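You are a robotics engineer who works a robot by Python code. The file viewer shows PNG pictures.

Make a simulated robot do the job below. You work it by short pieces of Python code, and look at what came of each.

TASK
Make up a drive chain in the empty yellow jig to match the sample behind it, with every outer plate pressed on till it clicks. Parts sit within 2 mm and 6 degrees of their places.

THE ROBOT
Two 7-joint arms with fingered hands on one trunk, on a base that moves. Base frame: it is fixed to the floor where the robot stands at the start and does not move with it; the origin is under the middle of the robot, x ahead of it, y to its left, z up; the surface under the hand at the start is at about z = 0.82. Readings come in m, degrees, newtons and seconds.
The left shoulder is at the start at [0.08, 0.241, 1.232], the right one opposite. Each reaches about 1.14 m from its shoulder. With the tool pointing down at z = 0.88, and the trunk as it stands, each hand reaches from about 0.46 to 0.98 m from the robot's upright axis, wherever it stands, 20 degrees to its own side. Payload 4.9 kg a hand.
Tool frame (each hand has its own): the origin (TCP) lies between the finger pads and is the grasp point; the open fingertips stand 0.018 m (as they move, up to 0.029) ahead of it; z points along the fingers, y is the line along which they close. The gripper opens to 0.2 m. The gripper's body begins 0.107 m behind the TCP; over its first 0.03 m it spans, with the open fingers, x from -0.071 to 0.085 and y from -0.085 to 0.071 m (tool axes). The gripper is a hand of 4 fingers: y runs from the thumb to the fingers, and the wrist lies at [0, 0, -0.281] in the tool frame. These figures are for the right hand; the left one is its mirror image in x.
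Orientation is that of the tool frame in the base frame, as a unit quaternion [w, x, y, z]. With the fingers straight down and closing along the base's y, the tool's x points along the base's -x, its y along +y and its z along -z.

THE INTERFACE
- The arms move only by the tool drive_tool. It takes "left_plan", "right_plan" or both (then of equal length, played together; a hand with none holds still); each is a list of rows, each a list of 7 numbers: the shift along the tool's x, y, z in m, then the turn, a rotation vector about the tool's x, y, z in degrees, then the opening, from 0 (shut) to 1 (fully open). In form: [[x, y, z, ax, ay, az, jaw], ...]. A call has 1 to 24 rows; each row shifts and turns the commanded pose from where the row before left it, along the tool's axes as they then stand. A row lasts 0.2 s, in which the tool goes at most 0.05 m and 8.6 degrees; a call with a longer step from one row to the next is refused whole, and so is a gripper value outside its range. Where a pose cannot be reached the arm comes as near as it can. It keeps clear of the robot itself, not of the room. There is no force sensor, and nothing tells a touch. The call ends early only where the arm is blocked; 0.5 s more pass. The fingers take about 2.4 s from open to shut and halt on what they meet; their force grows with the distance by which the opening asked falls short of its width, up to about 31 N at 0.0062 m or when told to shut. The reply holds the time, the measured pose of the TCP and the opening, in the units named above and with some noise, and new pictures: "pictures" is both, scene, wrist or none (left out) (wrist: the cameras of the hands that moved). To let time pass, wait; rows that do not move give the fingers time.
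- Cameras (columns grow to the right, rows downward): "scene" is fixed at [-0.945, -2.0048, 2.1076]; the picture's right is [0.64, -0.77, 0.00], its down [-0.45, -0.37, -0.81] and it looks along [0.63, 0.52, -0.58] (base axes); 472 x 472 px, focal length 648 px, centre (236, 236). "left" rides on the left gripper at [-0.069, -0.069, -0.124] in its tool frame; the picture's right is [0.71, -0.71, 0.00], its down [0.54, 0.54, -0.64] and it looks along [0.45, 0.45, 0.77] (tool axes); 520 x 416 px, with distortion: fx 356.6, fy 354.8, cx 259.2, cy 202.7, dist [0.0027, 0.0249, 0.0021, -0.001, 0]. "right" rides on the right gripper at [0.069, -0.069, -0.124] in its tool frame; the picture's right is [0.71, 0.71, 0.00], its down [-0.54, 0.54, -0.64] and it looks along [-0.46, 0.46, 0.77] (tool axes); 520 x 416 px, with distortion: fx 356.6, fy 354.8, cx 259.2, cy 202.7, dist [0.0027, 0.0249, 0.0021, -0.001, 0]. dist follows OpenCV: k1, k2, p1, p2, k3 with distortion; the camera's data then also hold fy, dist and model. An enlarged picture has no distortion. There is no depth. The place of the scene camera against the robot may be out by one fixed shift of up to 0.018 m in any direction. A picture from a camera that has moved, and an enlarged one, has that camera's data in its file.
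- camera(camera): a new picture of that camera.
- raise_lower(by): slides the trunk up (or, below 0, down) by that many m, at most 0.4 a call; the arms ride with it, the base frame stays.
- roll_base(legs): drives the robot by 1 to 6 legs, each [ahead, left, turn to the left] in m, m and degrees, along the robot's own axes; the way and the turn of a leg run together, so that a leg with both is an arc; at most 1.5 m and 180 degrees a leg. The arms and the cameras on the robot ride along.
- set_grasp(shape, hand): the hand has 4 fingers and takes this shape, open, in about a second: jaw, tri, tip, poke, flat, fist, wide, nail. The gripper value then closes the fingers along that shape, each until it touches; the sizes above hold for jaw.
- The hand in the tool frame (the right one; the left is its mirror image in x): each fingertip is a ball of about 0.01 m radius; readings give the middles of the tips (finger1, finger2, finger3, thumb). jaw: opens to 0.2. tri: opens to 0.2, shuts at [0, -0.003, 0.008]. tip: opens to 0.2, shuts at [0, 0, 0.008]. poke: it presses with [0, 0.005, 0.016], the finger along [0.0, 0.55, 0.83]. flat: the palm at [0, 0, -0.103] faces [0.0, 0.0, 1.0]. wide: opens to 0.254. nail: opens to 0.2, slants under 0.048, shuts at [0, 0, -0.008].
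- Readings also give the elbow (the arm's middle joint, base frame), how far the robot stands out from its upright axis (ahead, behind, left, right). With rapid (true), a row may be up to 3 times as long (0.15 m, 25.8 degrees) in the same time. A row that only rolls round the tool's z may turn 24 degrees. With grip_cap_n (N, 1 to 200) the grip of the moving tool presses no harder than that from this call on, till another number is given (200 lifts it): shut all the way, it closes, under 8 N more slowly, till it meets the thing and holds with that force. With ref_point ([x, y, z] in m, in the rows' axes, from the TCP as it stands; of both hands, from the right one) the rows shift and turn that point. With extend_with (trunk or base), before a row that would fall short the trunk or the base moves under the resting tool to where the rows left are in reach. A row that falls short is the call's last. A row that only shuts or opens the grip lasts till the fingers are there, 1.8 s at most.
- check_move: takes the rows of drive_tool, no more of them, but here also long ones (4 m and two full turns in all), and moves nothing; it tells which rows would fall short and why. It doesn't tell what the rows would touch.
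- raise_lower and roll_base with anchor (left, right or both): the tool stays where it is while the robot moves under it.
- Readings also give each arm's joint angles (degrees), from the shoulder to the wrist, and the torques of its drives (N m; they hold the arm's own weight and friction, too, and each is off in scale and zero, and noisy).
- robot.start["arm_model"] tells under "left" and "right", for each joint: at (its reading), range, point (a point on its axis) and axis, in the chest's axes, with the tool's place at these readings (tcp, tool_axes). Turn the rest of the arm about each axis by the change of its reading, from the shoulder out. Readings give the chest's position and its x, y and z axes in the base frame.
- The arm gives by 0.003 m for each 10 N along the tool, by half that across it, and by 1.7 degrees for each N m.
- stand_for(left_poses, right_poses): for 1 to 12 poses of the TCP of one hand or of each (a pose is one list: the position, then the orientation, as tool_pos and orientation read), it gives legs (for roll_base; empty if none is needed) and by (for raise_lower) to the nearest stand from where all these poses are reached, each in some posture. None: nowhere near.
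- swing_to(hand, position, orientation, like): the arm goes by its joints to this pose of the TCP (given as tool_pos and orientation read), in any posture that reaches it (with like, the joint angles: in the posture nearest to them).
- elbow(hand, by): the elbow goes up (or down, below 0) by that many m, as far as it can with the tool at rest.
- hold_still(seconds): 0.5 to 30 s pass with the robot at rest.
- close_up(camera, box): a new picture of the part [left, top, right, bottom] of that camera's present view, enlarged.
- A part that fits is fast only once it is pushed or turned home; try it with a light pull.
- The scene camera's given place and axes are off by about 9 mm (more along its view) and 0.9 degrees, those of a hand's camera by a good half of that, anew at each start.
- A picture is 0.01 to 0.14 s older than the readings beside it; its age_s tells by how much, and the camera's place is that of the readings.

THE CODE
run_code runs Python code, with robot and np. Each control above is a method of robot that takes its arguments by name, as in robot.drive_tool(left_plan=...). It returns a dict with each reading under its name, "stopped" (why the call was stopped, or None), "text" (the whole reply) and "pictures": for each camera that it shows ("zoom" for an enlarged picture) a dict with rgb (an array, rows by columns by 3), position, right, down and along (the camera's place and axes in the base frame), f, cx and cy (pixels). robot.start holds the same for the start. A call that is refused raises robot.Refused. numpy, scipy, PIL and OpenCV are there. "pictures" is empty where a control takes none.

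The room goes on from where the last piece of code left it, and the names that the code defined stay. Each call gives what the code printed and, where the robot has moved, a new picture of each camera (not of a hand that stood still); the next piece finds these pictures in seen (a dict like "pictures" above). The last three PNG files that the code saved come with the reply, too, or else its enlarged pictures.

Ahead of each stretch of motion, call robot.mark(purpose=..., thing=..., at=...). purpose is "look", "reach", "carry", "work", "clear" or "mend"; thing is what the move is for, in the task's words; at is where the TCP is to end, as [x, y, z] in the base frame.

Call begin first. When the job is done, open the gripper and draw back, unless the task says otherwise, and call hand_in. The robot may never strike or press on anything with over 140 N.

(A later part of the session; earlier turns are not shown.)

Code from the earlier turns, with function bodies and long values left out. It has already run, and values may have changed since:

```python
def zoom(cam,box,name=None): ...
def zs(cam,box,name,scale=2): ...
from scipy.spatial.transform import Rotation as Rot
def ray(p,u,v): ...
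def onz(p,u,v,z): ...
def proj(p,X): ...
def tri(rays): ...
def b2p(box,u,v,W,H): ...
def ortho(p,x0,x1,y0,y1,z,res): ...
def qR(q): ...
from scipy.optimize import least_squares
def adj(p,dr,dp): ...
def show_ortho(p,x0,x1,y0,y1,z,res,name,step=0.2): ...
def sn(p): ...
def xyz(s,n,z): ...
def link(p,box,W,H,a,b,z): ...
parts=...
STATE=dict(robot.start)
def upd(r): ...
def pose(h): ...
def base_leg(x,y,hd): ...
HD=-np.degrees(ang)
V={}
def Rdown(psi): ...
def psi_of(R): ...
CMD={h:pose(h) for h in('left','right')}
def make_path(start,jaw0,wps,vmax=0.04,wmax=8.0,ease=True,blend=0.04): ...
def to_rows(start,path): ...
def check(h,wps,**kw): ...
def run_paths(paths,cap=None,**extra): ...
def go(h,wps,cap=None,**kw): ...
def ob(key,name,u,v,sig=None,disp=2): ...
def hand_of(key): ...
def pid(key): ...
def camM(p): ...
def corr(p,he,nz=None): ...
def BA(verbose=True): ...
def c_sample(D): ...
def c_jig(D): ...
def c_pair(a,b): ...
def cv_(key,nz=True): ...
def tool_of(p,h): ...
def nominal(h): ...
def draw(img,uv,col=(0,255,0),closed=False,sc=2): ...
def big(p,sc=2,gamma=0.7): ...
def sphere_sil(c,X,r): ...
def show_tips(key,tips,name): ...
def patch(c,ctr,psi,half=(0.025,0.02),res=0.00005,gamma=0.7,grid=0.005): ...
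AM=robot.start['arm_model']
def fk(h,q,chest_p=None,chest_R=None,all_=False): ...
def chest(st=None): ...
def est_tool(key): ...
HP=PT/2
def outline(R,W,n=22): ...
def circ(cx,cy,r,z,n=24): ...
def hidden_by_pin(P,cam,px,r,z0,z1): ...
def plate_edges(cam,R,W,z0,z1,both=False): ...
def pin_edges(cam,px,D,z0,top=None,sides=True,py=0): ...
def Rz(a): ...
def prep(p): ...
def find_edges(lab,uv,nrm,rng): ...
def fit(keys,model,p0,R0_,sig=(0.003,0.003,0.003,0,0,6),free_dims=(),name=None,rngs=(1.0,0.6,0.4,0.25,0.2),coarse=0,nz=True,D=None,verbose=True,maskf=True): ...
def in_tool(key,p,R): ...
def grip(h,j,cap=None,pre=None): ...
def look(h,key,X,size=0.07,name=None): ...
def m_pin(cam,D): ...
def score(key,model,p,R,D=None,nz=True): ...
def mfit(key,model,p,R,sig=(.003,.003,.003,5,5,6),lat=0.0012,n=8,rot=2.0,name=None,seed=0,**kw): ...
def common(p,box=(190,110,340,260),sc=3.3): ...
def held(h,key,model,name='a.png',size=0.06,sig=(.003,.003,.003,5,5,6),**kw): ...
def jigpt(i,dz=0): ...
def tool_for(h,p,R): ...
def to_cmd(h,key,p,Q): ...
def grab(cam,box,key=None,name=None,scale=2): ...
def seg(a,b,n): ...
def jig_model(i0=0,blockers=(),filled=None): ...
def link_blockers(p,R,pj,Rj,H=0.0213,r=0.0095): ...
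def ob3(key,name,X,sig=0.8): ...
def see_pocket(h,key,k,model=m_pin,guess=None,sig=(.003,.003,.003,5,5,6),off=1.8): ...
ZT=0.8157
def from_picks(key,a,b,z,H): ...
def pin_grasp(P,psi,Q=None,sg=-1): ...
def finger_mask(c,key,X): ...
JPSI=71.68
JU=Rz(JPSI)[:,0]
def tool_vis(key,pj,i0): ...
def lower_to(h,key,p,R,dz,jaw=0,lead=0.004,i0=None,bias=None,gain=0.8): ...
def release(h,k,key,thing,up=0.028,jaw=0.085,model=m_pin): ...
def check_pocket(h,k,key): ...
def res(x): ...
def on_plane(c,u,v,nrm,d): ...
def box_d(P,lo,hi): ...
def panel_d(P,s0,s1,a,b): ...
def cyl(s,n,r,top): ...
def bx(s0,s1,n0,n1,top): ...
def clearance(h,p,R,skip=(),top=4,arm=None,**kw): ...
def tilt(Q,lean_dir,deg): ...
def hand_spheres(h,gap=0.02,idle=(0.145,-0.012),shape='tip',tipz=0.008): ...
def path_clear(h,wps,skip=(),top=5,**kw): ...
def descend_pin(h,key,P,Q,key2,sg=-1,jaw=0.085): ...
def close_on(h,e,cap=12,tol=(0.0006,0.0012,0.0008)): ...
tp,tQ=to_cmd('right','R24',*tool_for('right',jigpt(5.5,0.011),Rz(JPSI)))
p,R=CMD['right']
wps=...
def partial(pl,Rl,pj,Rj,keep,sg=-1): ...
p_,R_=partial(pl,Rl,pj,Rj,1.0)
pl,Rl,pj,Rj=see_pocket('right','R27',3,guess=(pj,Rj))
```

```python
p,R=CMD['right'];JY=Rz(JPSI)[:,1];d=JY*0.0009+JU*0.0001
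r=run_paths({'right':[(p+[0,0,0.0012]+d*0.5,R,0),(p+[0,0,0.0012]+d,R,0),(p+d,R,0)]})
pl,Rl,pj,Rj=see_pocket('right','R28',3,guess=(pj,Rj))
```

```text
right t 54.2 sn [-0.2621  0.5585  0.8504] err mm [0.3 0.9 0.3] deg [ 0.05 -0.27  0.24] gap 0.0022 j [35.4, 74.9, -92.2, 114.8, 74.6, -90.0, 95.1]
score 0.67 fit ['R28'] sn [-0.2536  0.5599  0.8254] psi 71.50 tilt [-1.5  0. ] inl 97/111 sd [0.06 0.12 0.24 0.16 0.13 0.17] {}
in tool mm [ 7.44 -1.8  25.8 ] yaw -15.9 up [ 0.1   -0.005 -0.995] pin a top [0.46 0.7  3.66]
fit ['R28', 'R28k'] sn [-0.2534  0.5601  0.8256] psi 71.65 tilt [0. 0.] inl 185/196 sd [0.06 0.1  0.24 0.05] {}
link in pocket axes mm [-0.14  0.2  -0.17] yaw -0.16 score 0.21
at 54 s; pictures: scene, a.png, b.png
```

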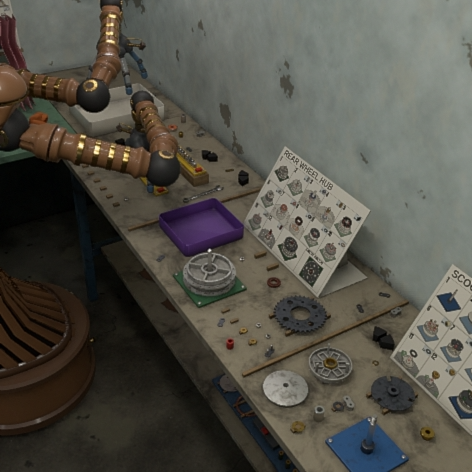

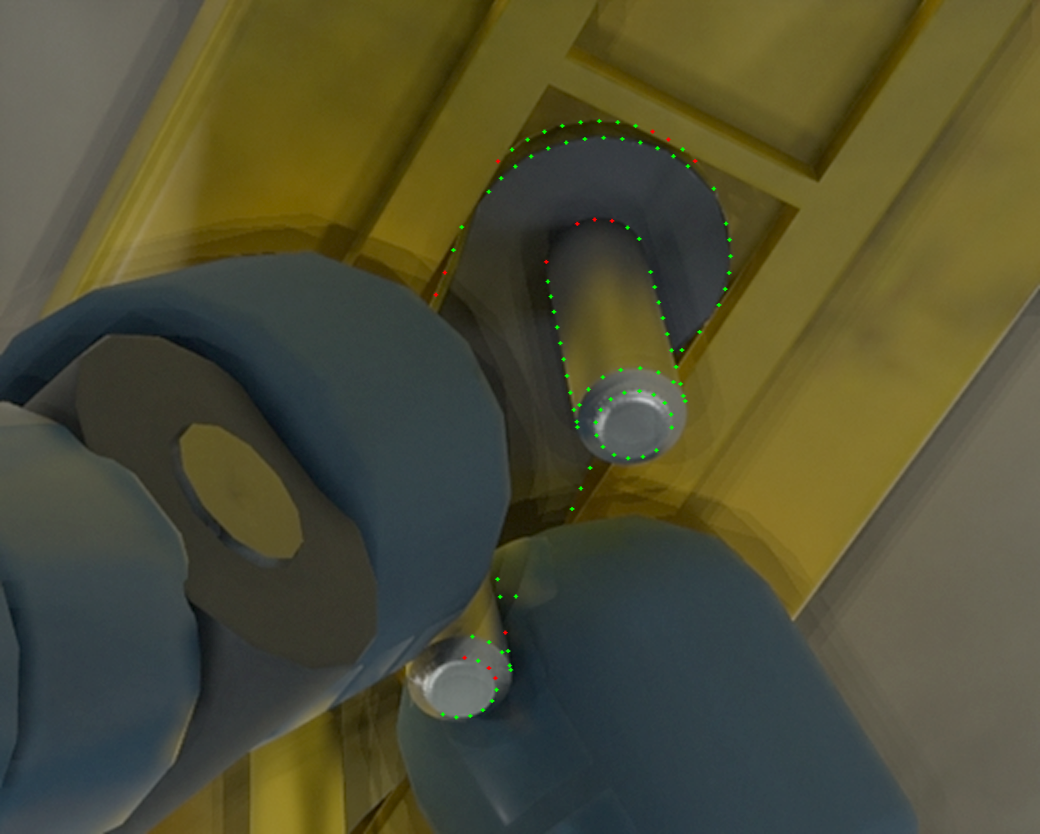

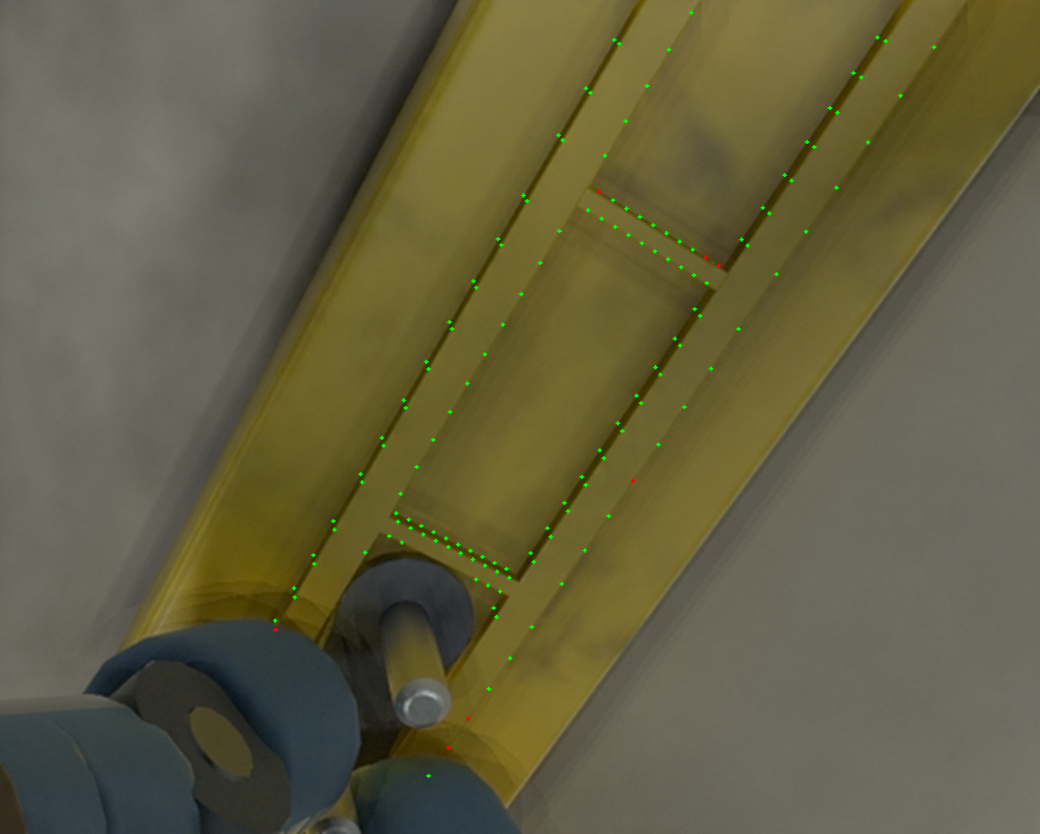

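```python
release('right',3,'R29','dark pin link');pj,Rj=check_pocket('right',3,'R29')
def ik(h,p,R,q0,ch=None,w=0.02):
    ch=ch or chest();rg=np.array(AM[h]['range'])
    def f(q):
        a,A=fk(h,q,*ch);return np.r_[(a-p)*1000,np.degrees(Rot.from_matrix(A@R.T).as_rotvec())*5,(q-q0)*w]
    s=least_squares(f,np.clip(q0,rg[:,0]+1,rg[:,1]-1),bounds=(rg[:,0],rg[:,1]));return s.x,np.abs(s.fun[:6]).max()
I2=(parts['I2'][0],parts['I2'][1])
q0=np.array(STATE['left_joint angles'])
for psi in(36.6,216.6,71.7):
    for j7 in(-90,90):
        q,e=ik('left',xyz(-0.02,0.45,0.93),Rdown(psi),np.array([45,78,-90,125,77,-95,j7]));print(psi,np.round(q),round(e,2),np.round(sn(fk('left',q,*chest(),all_=True)[2][3]),2))
q1,e=ik('left',xyz(-0.02,0.45,0.95),Rdown(36.6),np.array([45,78,-90,125,77,-95,90]))
for u in np.linspace(0,1,9):
    p,Q,pts=fk('left',q0+(q1-q0)*u,*chest(),all_=True);print(round(u,2),'tcp',np.round(sn(p),2),'elbow',np.round(sn(pts[3]),2),'wrist',np.round(sn(pts[5]),2))
```

```text
right t 56.3 sn [-0.2618  0.5581  0.8794] err mm [0.1 1.3 1.3] deg [ 0.05 -0.27  0.29] gap 0.019 j [35.2, 77.1, -89.9, 115.6, 77.5, -91.3, 95.7]
score 0.66 fit ['R29'] sn [-0.2523  0.5594  0.8252] psi 71.58 tilt [-0.  0.] inl 134/156 sd [0.06 0.13 0.31 0.19 0.15 0.13] {}
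fit ['R29k'] sn [-0.2526  0.5598  0.8251] psi 71.73 tilt [0. 0.] inl 134/140 sd [0.08 0.09 0.28 0.06] {}
seated [0.25 0.41 0.13]
36.6 [  57.   70.  -83.  136.   81. -109.   41.] 0.01 [0.35 0.32 1.08]
36.6 [ 58.  82. -89. 136.  85. -97.  43.] 0.0 [0.37 0.33 1.17]
216.6 [  58.   82.  -89.  136.   85.  -97. -137.] 0.0 [0.37 0.33 1.17]
216.6 [  81.   33.  -83.  142.   50. -115.  172.] 77.81 [0.26 0.13 0.86]
71.7 [  56.   65.  -80.  136.   79. -115.   75.] 0.01 [0.34 0.32 1.04]
71.7 [ 58.  80. -88. 136.  85. -98.  78.] 0.0 [0.37 0.32 1.16]
0.0 tcp [0.02 0.58 1.1 ] elbow [-0.29  0.37  1.2 ] wrist [0.02 0.58 1.38]
0.12 tcp [0.12 0.66 1.26] elbow [-0.22  0.43  1.21] wrist [0.07 0.51 1.49]
0.25 tcp [0.16 0.67 1.45] elbow [-0.14  0.47  1.21] wrist [0.07 0.43 1.57]
0.38 tcp [0.11 0.64 1.6 ] elbow [-0.05  0.5   1.22] wrist [0.03 0.37 1.6 ]
0.5 tcp [-0.01  0.63  1.65] elbow [0.04 0.5  1.21] wrist [-0.03  0.35  1.59]
0.62 tcp [-0.13  0.65  1.55] elbow [0.13 0.49 1.21] wrist [-0.08  0.37  1.54]
0.75 tcp [-0.17  0.66  1.35] elbow [0.22 0.45 1.2 ] wrist [-0.1   0.41  1.45]
0.88 tcp [-0.11  0.6   1.12] elbow [0.3  0.4  1.18] wrist [-0.08  0.44  1.35]
1.0 tcp [-0.02  0.45  0.95] elbow [0.37 0.33 1.17] wrist [-0.02  0.45  1.23]
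at 56 s; pictures: scene, right, a.png, b.png
```

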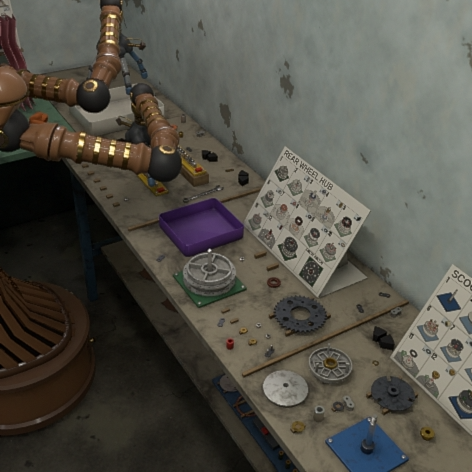

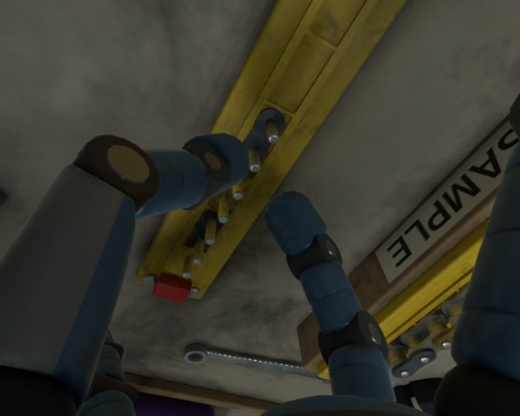

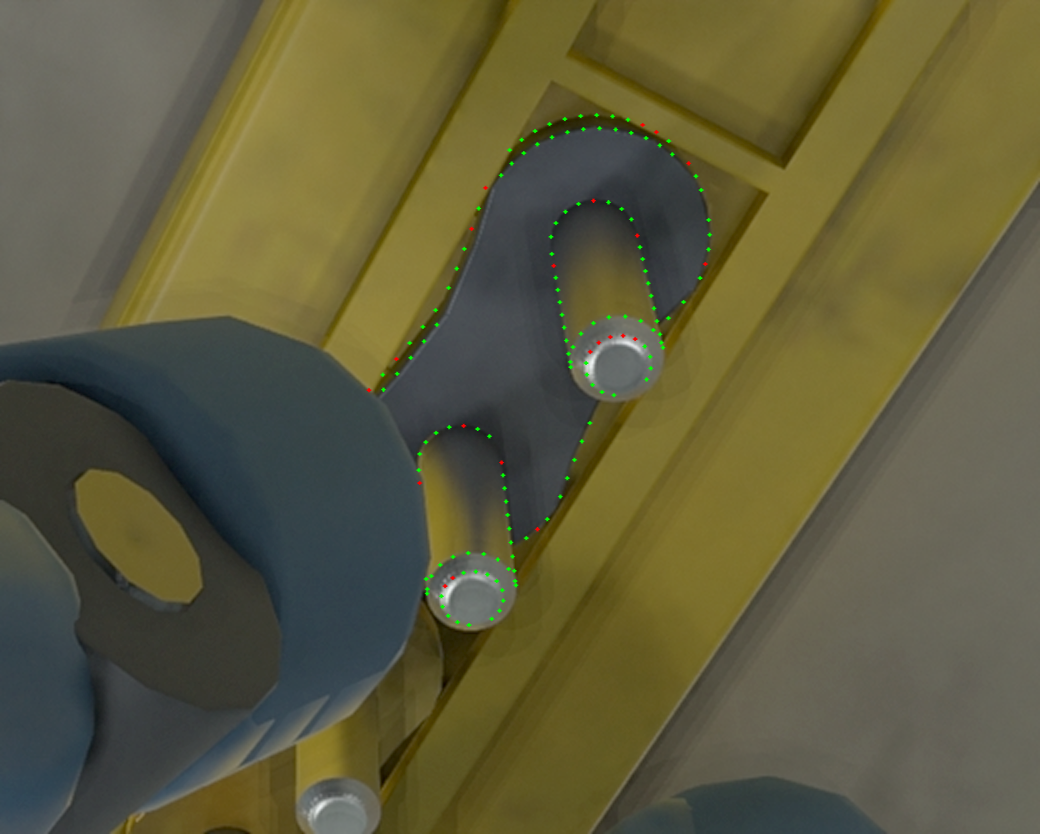

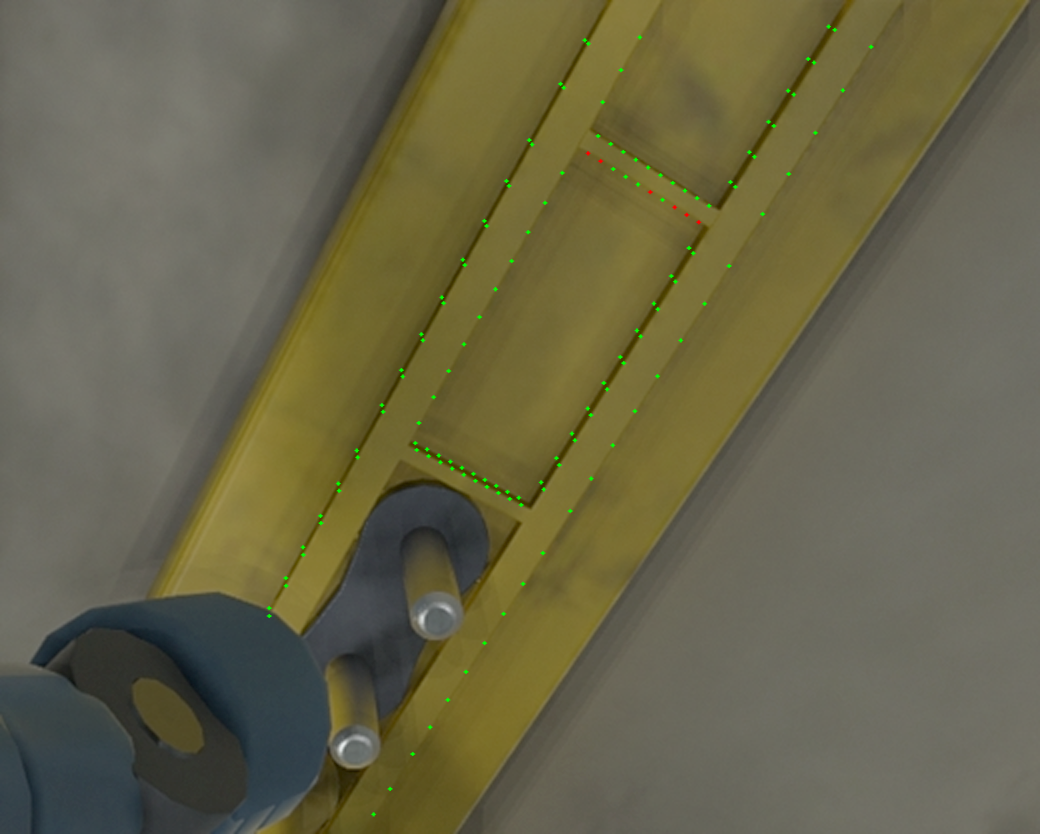

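```python
for a,b in[((231,155),(145,308)),((258,160),(164,307)),((269,178),(179,311)),((272,276),(236,367)),((251,269),(206,358))]:
    X,e=tri([ray(V['L0'],*a),ray(V['L1'],*b)]);print(np.round(sn(X),3),np.round(e[0],4))
robot.mark(purpose='reach',thing='dark outer plate by the purple tray',at=list(xyz(-0.725,0.392,0.82)))
wps=[(xyz(-0.33,0.53,0.93),Rdown(50),0.1),(xyz(-0.725,0.392,0.93),Rdown(5),0.1)]
print(path_clear('right',wps),check('right',wps))
r=go('right',wps)
look('right','R30',xyz(-0.727,0.392,ZT),0.07,'a.png')
z=zs('scene',[0,0,130,130],'b.png')
```

```text
[0.516 0.385 0.832] 0.0007
[0.489 0.361 0.831] 0.0001
[0.491 0.325 0.823] 0.0014
[0.588 0.096 0.813] 0.013
[0.604 0.164 0.823] 0.002
15 rows; jig pins 19 jig 38 purple 46 hub 49 strip 83 every row is in reach
right fingertips at the last pose, as now bent (base frame): [[0.286, -0.798, 0.941], [0.145, -0.831, 0.923], [0.001, -0.823, 0.941], [0.142, -0.792, 0.923]]
right t 59.8 sn [-0.7257  0.3895  0.9298] err mm [-2.6  0.2 -0.2] deg [-0.    0.11  0.27] gap 0.019 j [100.1, 83.3, -89.4, 132.4, 85.3, -95.0, 98.5]
at 60 s; pictures: scene, right, a.png, b.png
```

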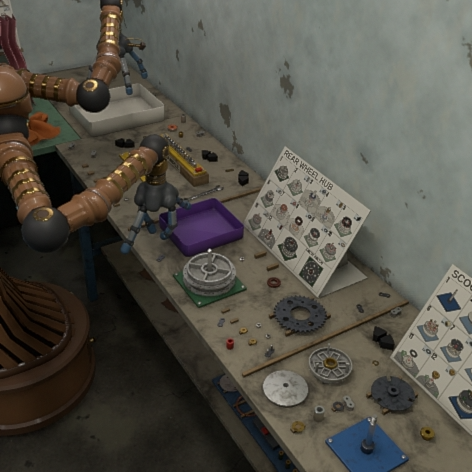

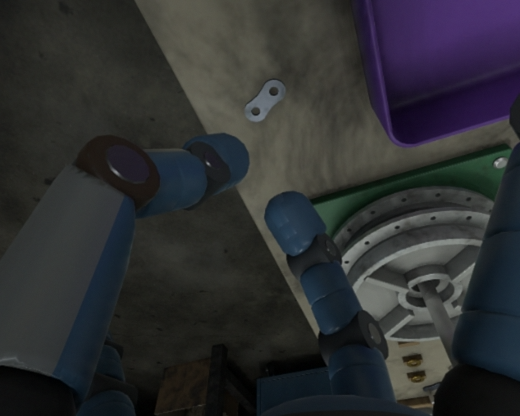

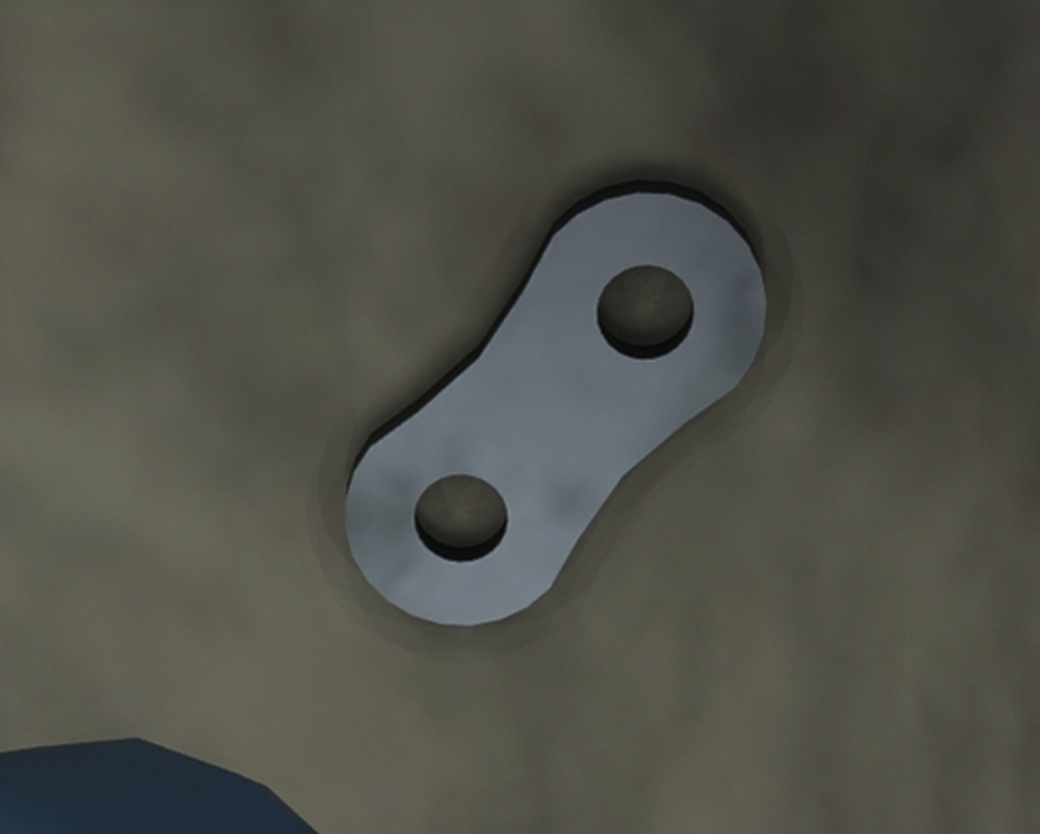

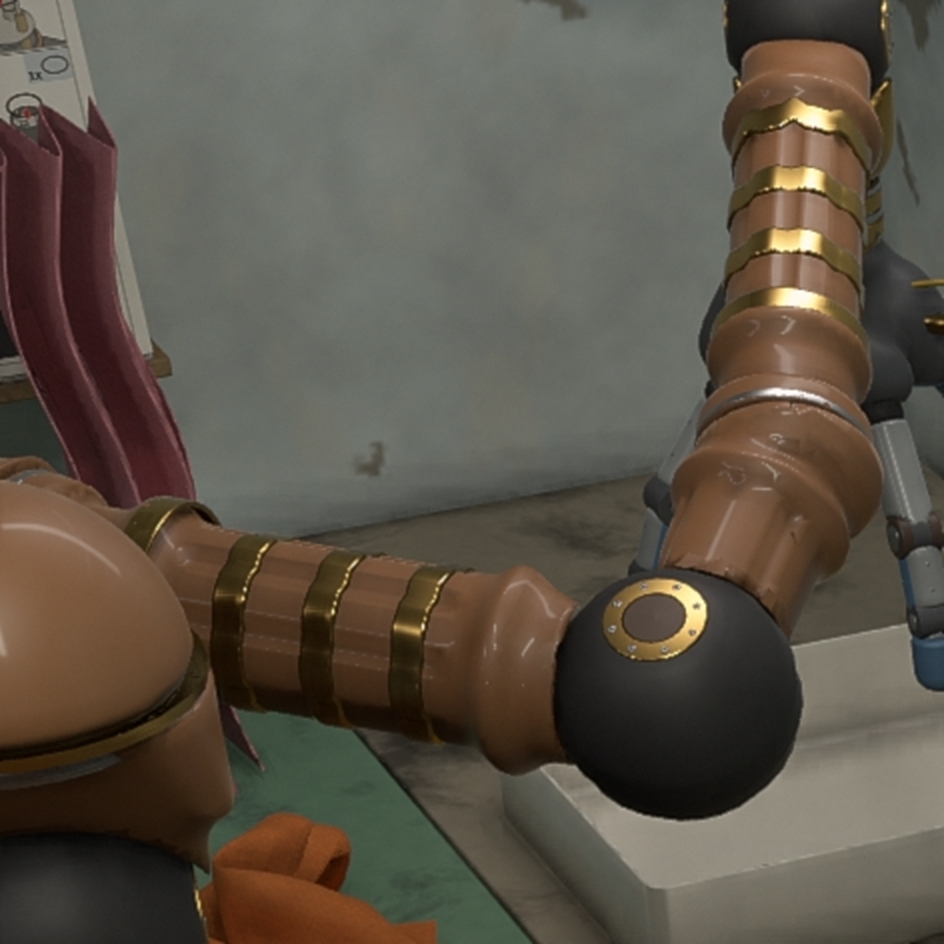

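```python
def resync(hands=('left','right')):
    for h in hands:
        c=robot.camera(camera=h)['pictures'][h];t,R=tool_of(c,h);p,Q=pose(h)
        CMD[h]=(0.6*t+0.4*p,Rot.from_matrix([R,Q]).mean().as_matrix())
def base_to(s,n,hd=None,anchor=None):
    t=xyz(s,n,0);leg=base_leg(t[0],t[1],HD if hd is None else hd);print('leg',np.round(leg,3))
    r=upd(robot.roll_base(legs=[leg],**({'anchor':anchor} if anchor else {})));resync()
    b=STATE['robot x, y, heading'];print('base',np.round(sn(np.r_[b[:2],0]),3),b[2],'t',STATE['time']);return r
robot.mark(purpose='reach',thing='inner link',at=list(xyz(-0.02,0.448,0.835)))
base_to(-0.31,-0.03,anchor='right')
q0=np.array(STATE['left_joint angles']);ch=chest()
P1_,Q1_=xyz(-0.035,0.455,0.97),Rdown(36.6)
q1,e=ik('left',P1_,Q1_,np.array([45,80,-90,125,82,-97,50]));print(q1)
def sweep(qa,qb,n=12):
    out=[]
    for u in np.linspace(0,1,n):
        p,Q,pts=fk('left',qa+(qb-qa)*u,*ch,all_=True);out.append((p,Q,pts[3]))
    a,b=out[0][0],out[-1][0];dev=max(np.linalg.norm(p-a-np.clip((p-a)@(b-a)/((b-a)@(b-a)),0,1)*(b-a)) for p,_,_ in out)
    return out,dev
for qm in([0,56,0,103,0,-112,35],[5,58,-5,105,0,-112,35],[0,58,0,110,0,-112,35]):
    qm=np.array(qm,float);o1,d1=sweep(q0,qm);o2,d2=sweep(qm,q1);print(qm,round(d1,3),round(d2,3))
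    for p,Q,el in (o1+o2)[::3]: print('  ',np.round(sn(p),2),np.round(sn(el),2),clearance('left',p,Q,gap=0.2,arm=el,top=2))
```

```text
leg [-0.003 -0.089  0.083]
base [-0.308 -0.029  0.   ] -18.3 t 62.0
[  66.8677036    82.20426088  -83.03185954  134.77142536   89.39686056
 -100.36670457   32.25435214]
[   0.   56.    0.  103.    0. -112.   35.] 0.119 0.13
   [-0.07  0.57  1.1 ] [-0.38  0.37  1.2 ] white 211 wall 216
   [0.   0.69 1.19] [-0.3   0.42  1.15] wall 121 jig pins 255
   [0.01 0.76 1.26] [-0.21  0.45  1.1 ] wall 72 jig pins 198
   [-0.03  0.82  1.26] [-0.12  0.46  1.05] wall 48 jig pins 150
   [-0.07  0.83  1.2 ] [-0.07  0.44  1.02] wall 32 table 126
   [-0.11  0.79  1.29] [0.05 0.45 1.06] wall 73 white 122
   [-0.14  0.72  1.23] [0.16 0.41 1.11] wall 140 white 158
   [-0.1   0.59  1.07] [0.27 0.33 1.15] rubber0 177 jig pins 179
[   5.   58.   -5.  105.    0. -112.   35.] 0.115 0.113
   [-0.07  0.57  1.1 ] [-0.38  0.37  1.2 ] white 211 wall 216
   [0.02 0.68 1.21] [-0.29  0.43  1.16] wall 126 jig pins 258
   [0.04 0.76 1.3 ] [-0.2   0.46  1.11] wall 84 jig pins 204
   [-0.    0.81  1.3 ] [-0.1   0.46  1.06] wall 59 jig pins 158
   [-0.04  0.83  1.24] [-0.04  0.45  1.03] wall 45 table 139
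   [-0.09  0.79  1.3 ] [0.07 0.44 1.07] wall 82 white 124
   [-0.13  0.72  1.23] [0.18 0.4  1.11] wall 143 white 165
   [-0.09  0.59  1.06] [0.27 0.33 1.15] rubber0 173 jig pins 179
[   0.   58.    0.  110.    0. -112.   35.] 0.107 0.113
   [-0.07  0.57  1.1 ] [-0.38  0.37  1.2 ] white 211 wall 216
   [0.01 0.68 1.2 ] [-0.3   0.42  1.16] wall 131 jig pins 259
   [0.02 0.75 1.29] [-0.21  0.46  1.11] wall 95 jig pins 205
   [-0.02  0.79  1.31] [-0.12  0.46  1.06] wall 83 jig pins 159
   [-0.07  0.81  1.27] [-0.07  0.45  1.03] wall 68 jig pins 138
   [-0.12  0.77  1.34] [0.05 0.45 1.08] wall 110 white 131
   [-0.15  0.7   1.25] [0.17 0.41 1.12] wall 162 white 164
   [-0.1   0.59  1.07] [0.27 0.33 1.15] rubber0 180 jig pins 181
at 62 s; pictures: scene, left
```

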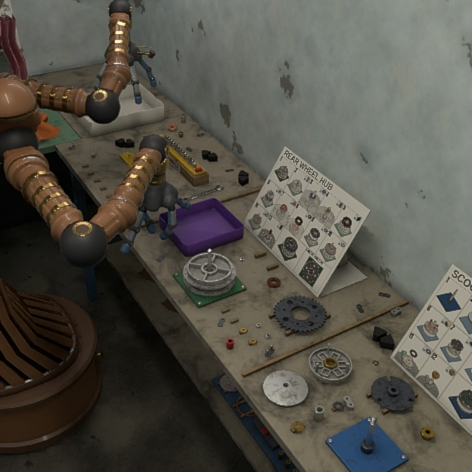

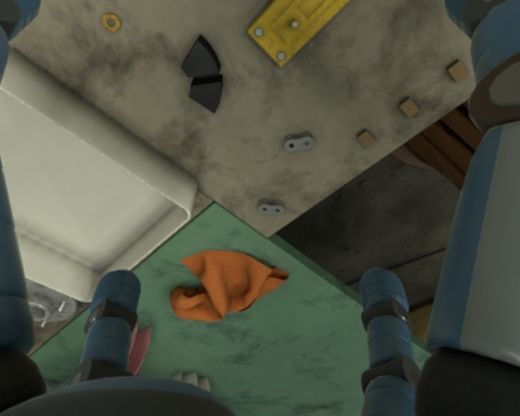

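```python
V['L2']=robot.camera(camera='left')['pictures']['left']
grab('left',[235,0,355,96],'L2jig','a.png');grab('left',[240,120,370,224],'L2I','b.png')
qm=np.array([0,56,0,114,0,-112,35.]);o1,d1=sweep(q0,qm);o2,d2=sweep(qm,q1);print(d1,d2,[clearance('left',p,Q,gap=0.2,arm=el,top=2) for p,Q,el in o1[-3:]+o2[:2]])
def quat(R): x,y,z,w=Rot.from_matrix(R).as_quat();return [float(w),float(x),float(y),float(z)]
pm,Qm=fk('left',qm,*chest())
try:
    r=upd(robot.swing_to(hand='left',position=[float(x) for x in pm],orientation=quat(Qm),like=[float(x) for x in qm]));print(r['time'],r['left_joint angles'],r['left_tool_pos'],pm)
except robot.Refused as e: print('refused',e)
```

```text
0.109730802533587 0.11592193639481746 ['wall 97 jig pins 150', 'wall 100 jig pins 137', 'wall 86 table 126', 'wall 86 table 126', 'wall 96 white 141']
65.0 [-58.0, 109.4, 78.4, 114.9, -59.1, -65.3, -35.8] [0.7315, -0.3136, 1.2672] [ 0.73129018 -0.31346966  1.26729233]
at 65 s; pictures: scene, left, a.png, b.png
```

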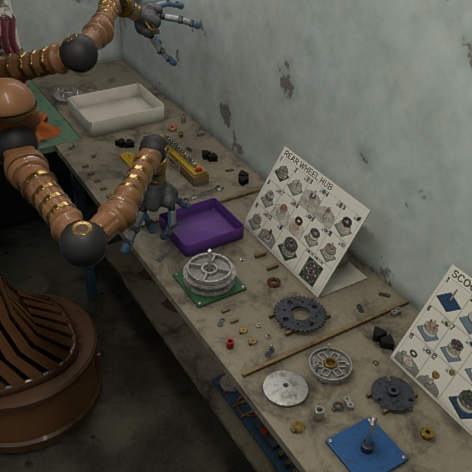

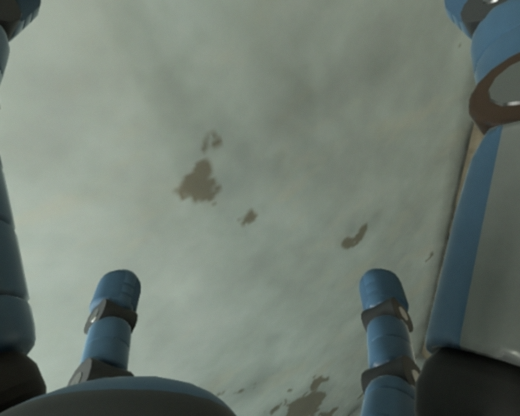

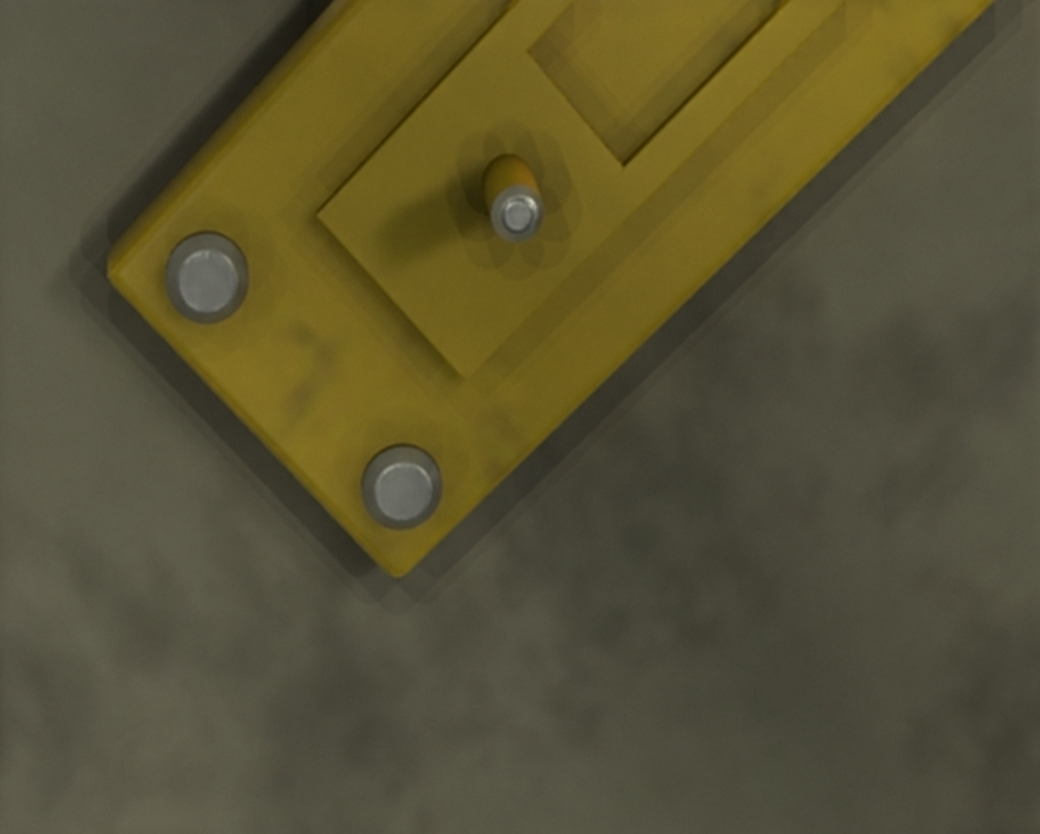

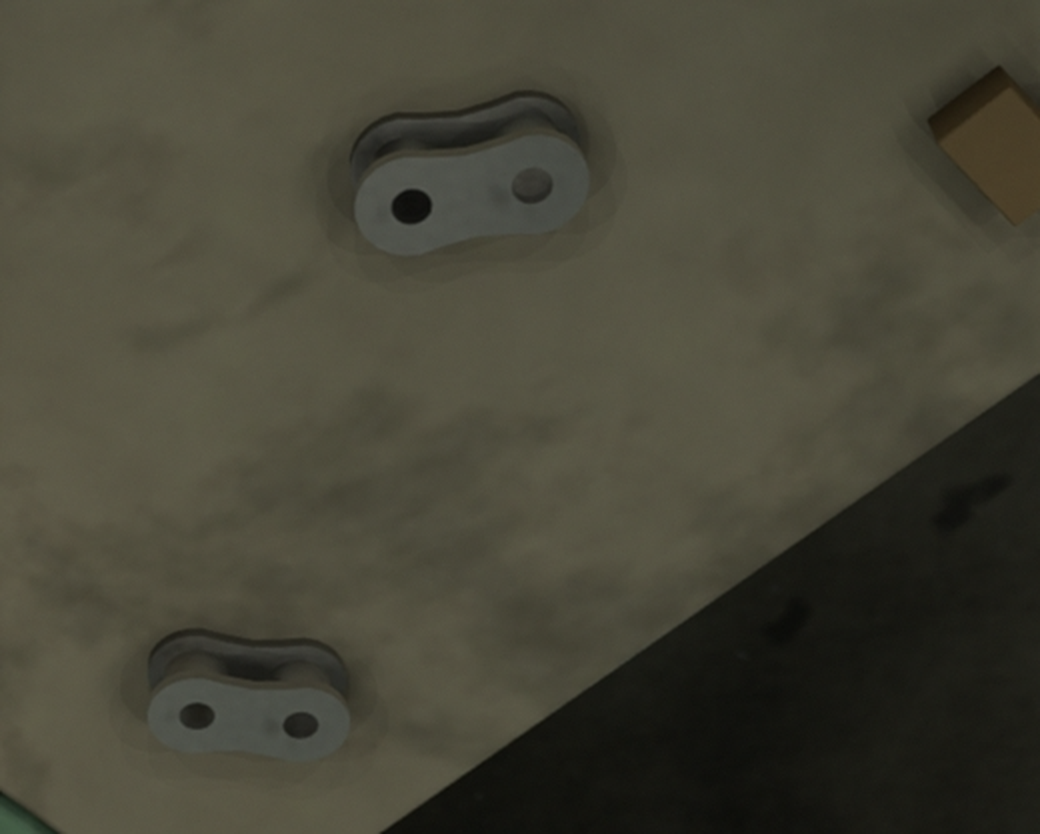

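```python
z=zs('scene',[50,55,170,150],'a.png')
print(np.round(sn(np.array(STATE['left_elbow'])),3))
r=upd(robot.elbow(hand='left',by=-0.37));print(r['text'])
```

```text
[-0.4    0.306  1.387]
time: 68.7
left_tool_pos: [0.7297, -0.3145, 1.2675]
left_orientation: [0.46, 0.523, 0.701, 0.153]
left_finger_gap: 0.1999
left_shape: jaw
left_fingertips: [[-0.11, 0.0, 0.0079], [0.0001, 0.1109, 0.0081], [0.1106, 0.0004, 0.0084], [0.0005, -0.1104, 0.0083]]
left_joint angles: [-13.2, 57.7, 15.2, 115.0, -11.7, -111.7, 22.2]
left_joint torques: [-0.54, 32.02, -2.23, 6.71, 0.52, 1.86, -0.05]
left_elbow: [0.3715, -0.2785, 1.0294]
right_tool_pos: [0.1427, -0.8095, 0.9298]
right_orientation: [0.0, 0.999, 0.047, -0.002]
right_finger_gap: 0.019
right_shape: tip
right_fingertips: [[0.1433, 0.0006, -0.0094], [0.0004, 0.02, 0.0077], [-0.1434, 0.0003, -0.0099], [-0.0007, -0.0193, 0.0084]]
right_joint angles: [92.3, 82.6, -89.7, 139.3, 85.3, -95.9, 113.1]
right_joint torques: [-1.5, 27.25, 10.61, 4.09, 0.23, -0.01, -0.01]
right_elbow: [-0.2424, -0.9656, 1.1747]
trunk travel left (down, up): [-0.249, 0.591]
robot x, y, heading: [-0.1245, -0.2824, -18.3]
stands out: [0.892, 0.3, 0.343, 0.772]
chest position: [-0.1207, -0.2868, 1.2314]
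chest axes: [[0.9495, -0.3136, -0.0037], [0.3137, 0.9495, 0.0021], [0.0028, -0.0032, 1.0]]
at 69 s; pictures: scene, a.png
```

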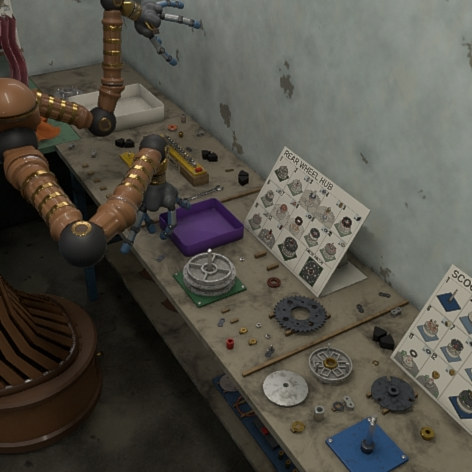

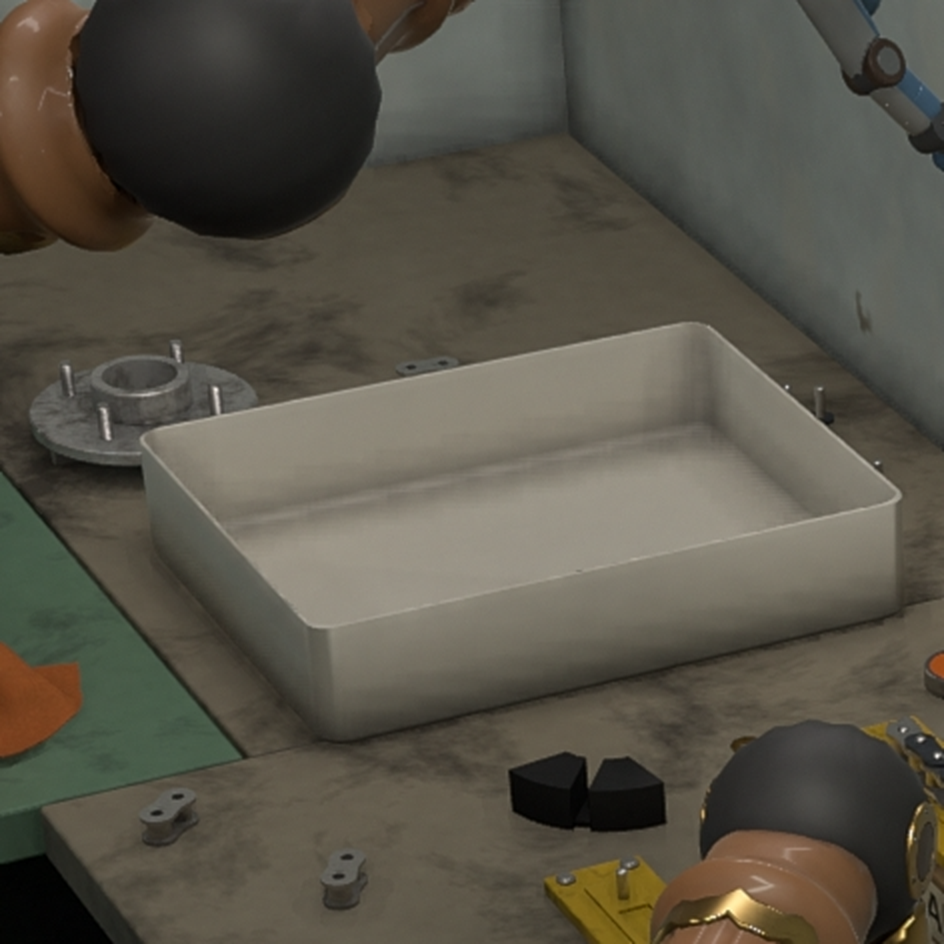

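```python
o2,d2=sweep(np.array(STATE['left_joint angles']),q1);print(d2,[clearance('left',p,Q,gap=0.2,arm=el,top=1) for p,Q,el in o2])
try:
    r=upd(robot.swing_to(hand='left',position=[float(x) for x in P1_],orientation=quat(Q1_),like=[float(x) for x in q1]));print(r['time'],r['left_joint angles'],r['left_tool_pos'],P1_,sn(np.array(r['left_elbow'])))
    r=upd(robot.set_grasp(shape='tip',hand='left'));print(r['left_fingertips'])
    CMD['left']=(P1_.copy(),Q1_.copy())
except robot.Refused as e: print('refused',e)
```

```text
0.16278631770459717 ['wall 93', 'wall 106', 'wall 125', 'wall 145', 'white 150', 'white 150', 'white 161', 'white 179', 'white 199', 'jig pins 192', 'white 165', 'white 94']
74.0 [67.2, 83.4, -83.3, 135.7, 90.0, -99.4, 33.0] [0.4217, -0.1756, 0.9704] [ 0.42094726 -0.17621977  0.97      ] [0.32818099 0.26109096 1.1852    ]
[[-0.1429, -0.0002, -0.0103], [0.0001, 0.1109, 0.0081], [0.1427, 0.0007, -0.0108], [0.0005, -0.1104, 0.0083]]
at 75 s; pictures: scene, left
```

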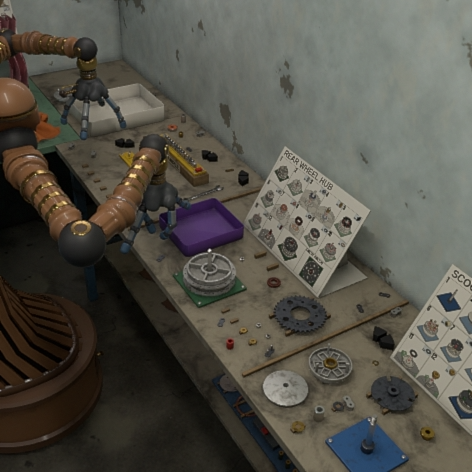

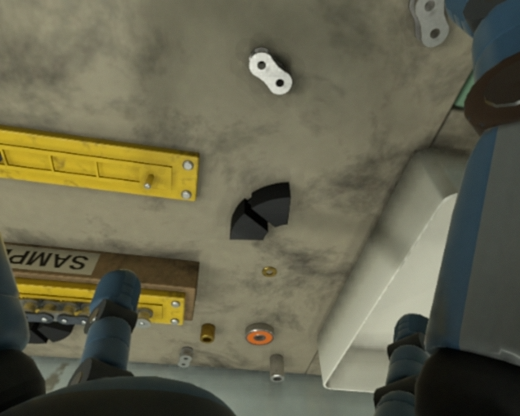

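```python
V['L3']=seen['left']
grab('left',[225,35,315,107],'L3I','a.png');grab('left',[110,135,210,215],'L3jig','b.png');grab('left',[130,255,320,407],'L3far','c.png')
grab('left',[400,0,490,72],'L3I1');
```

```text
at 75 s; pictures: a.png, b.png, c.png
```

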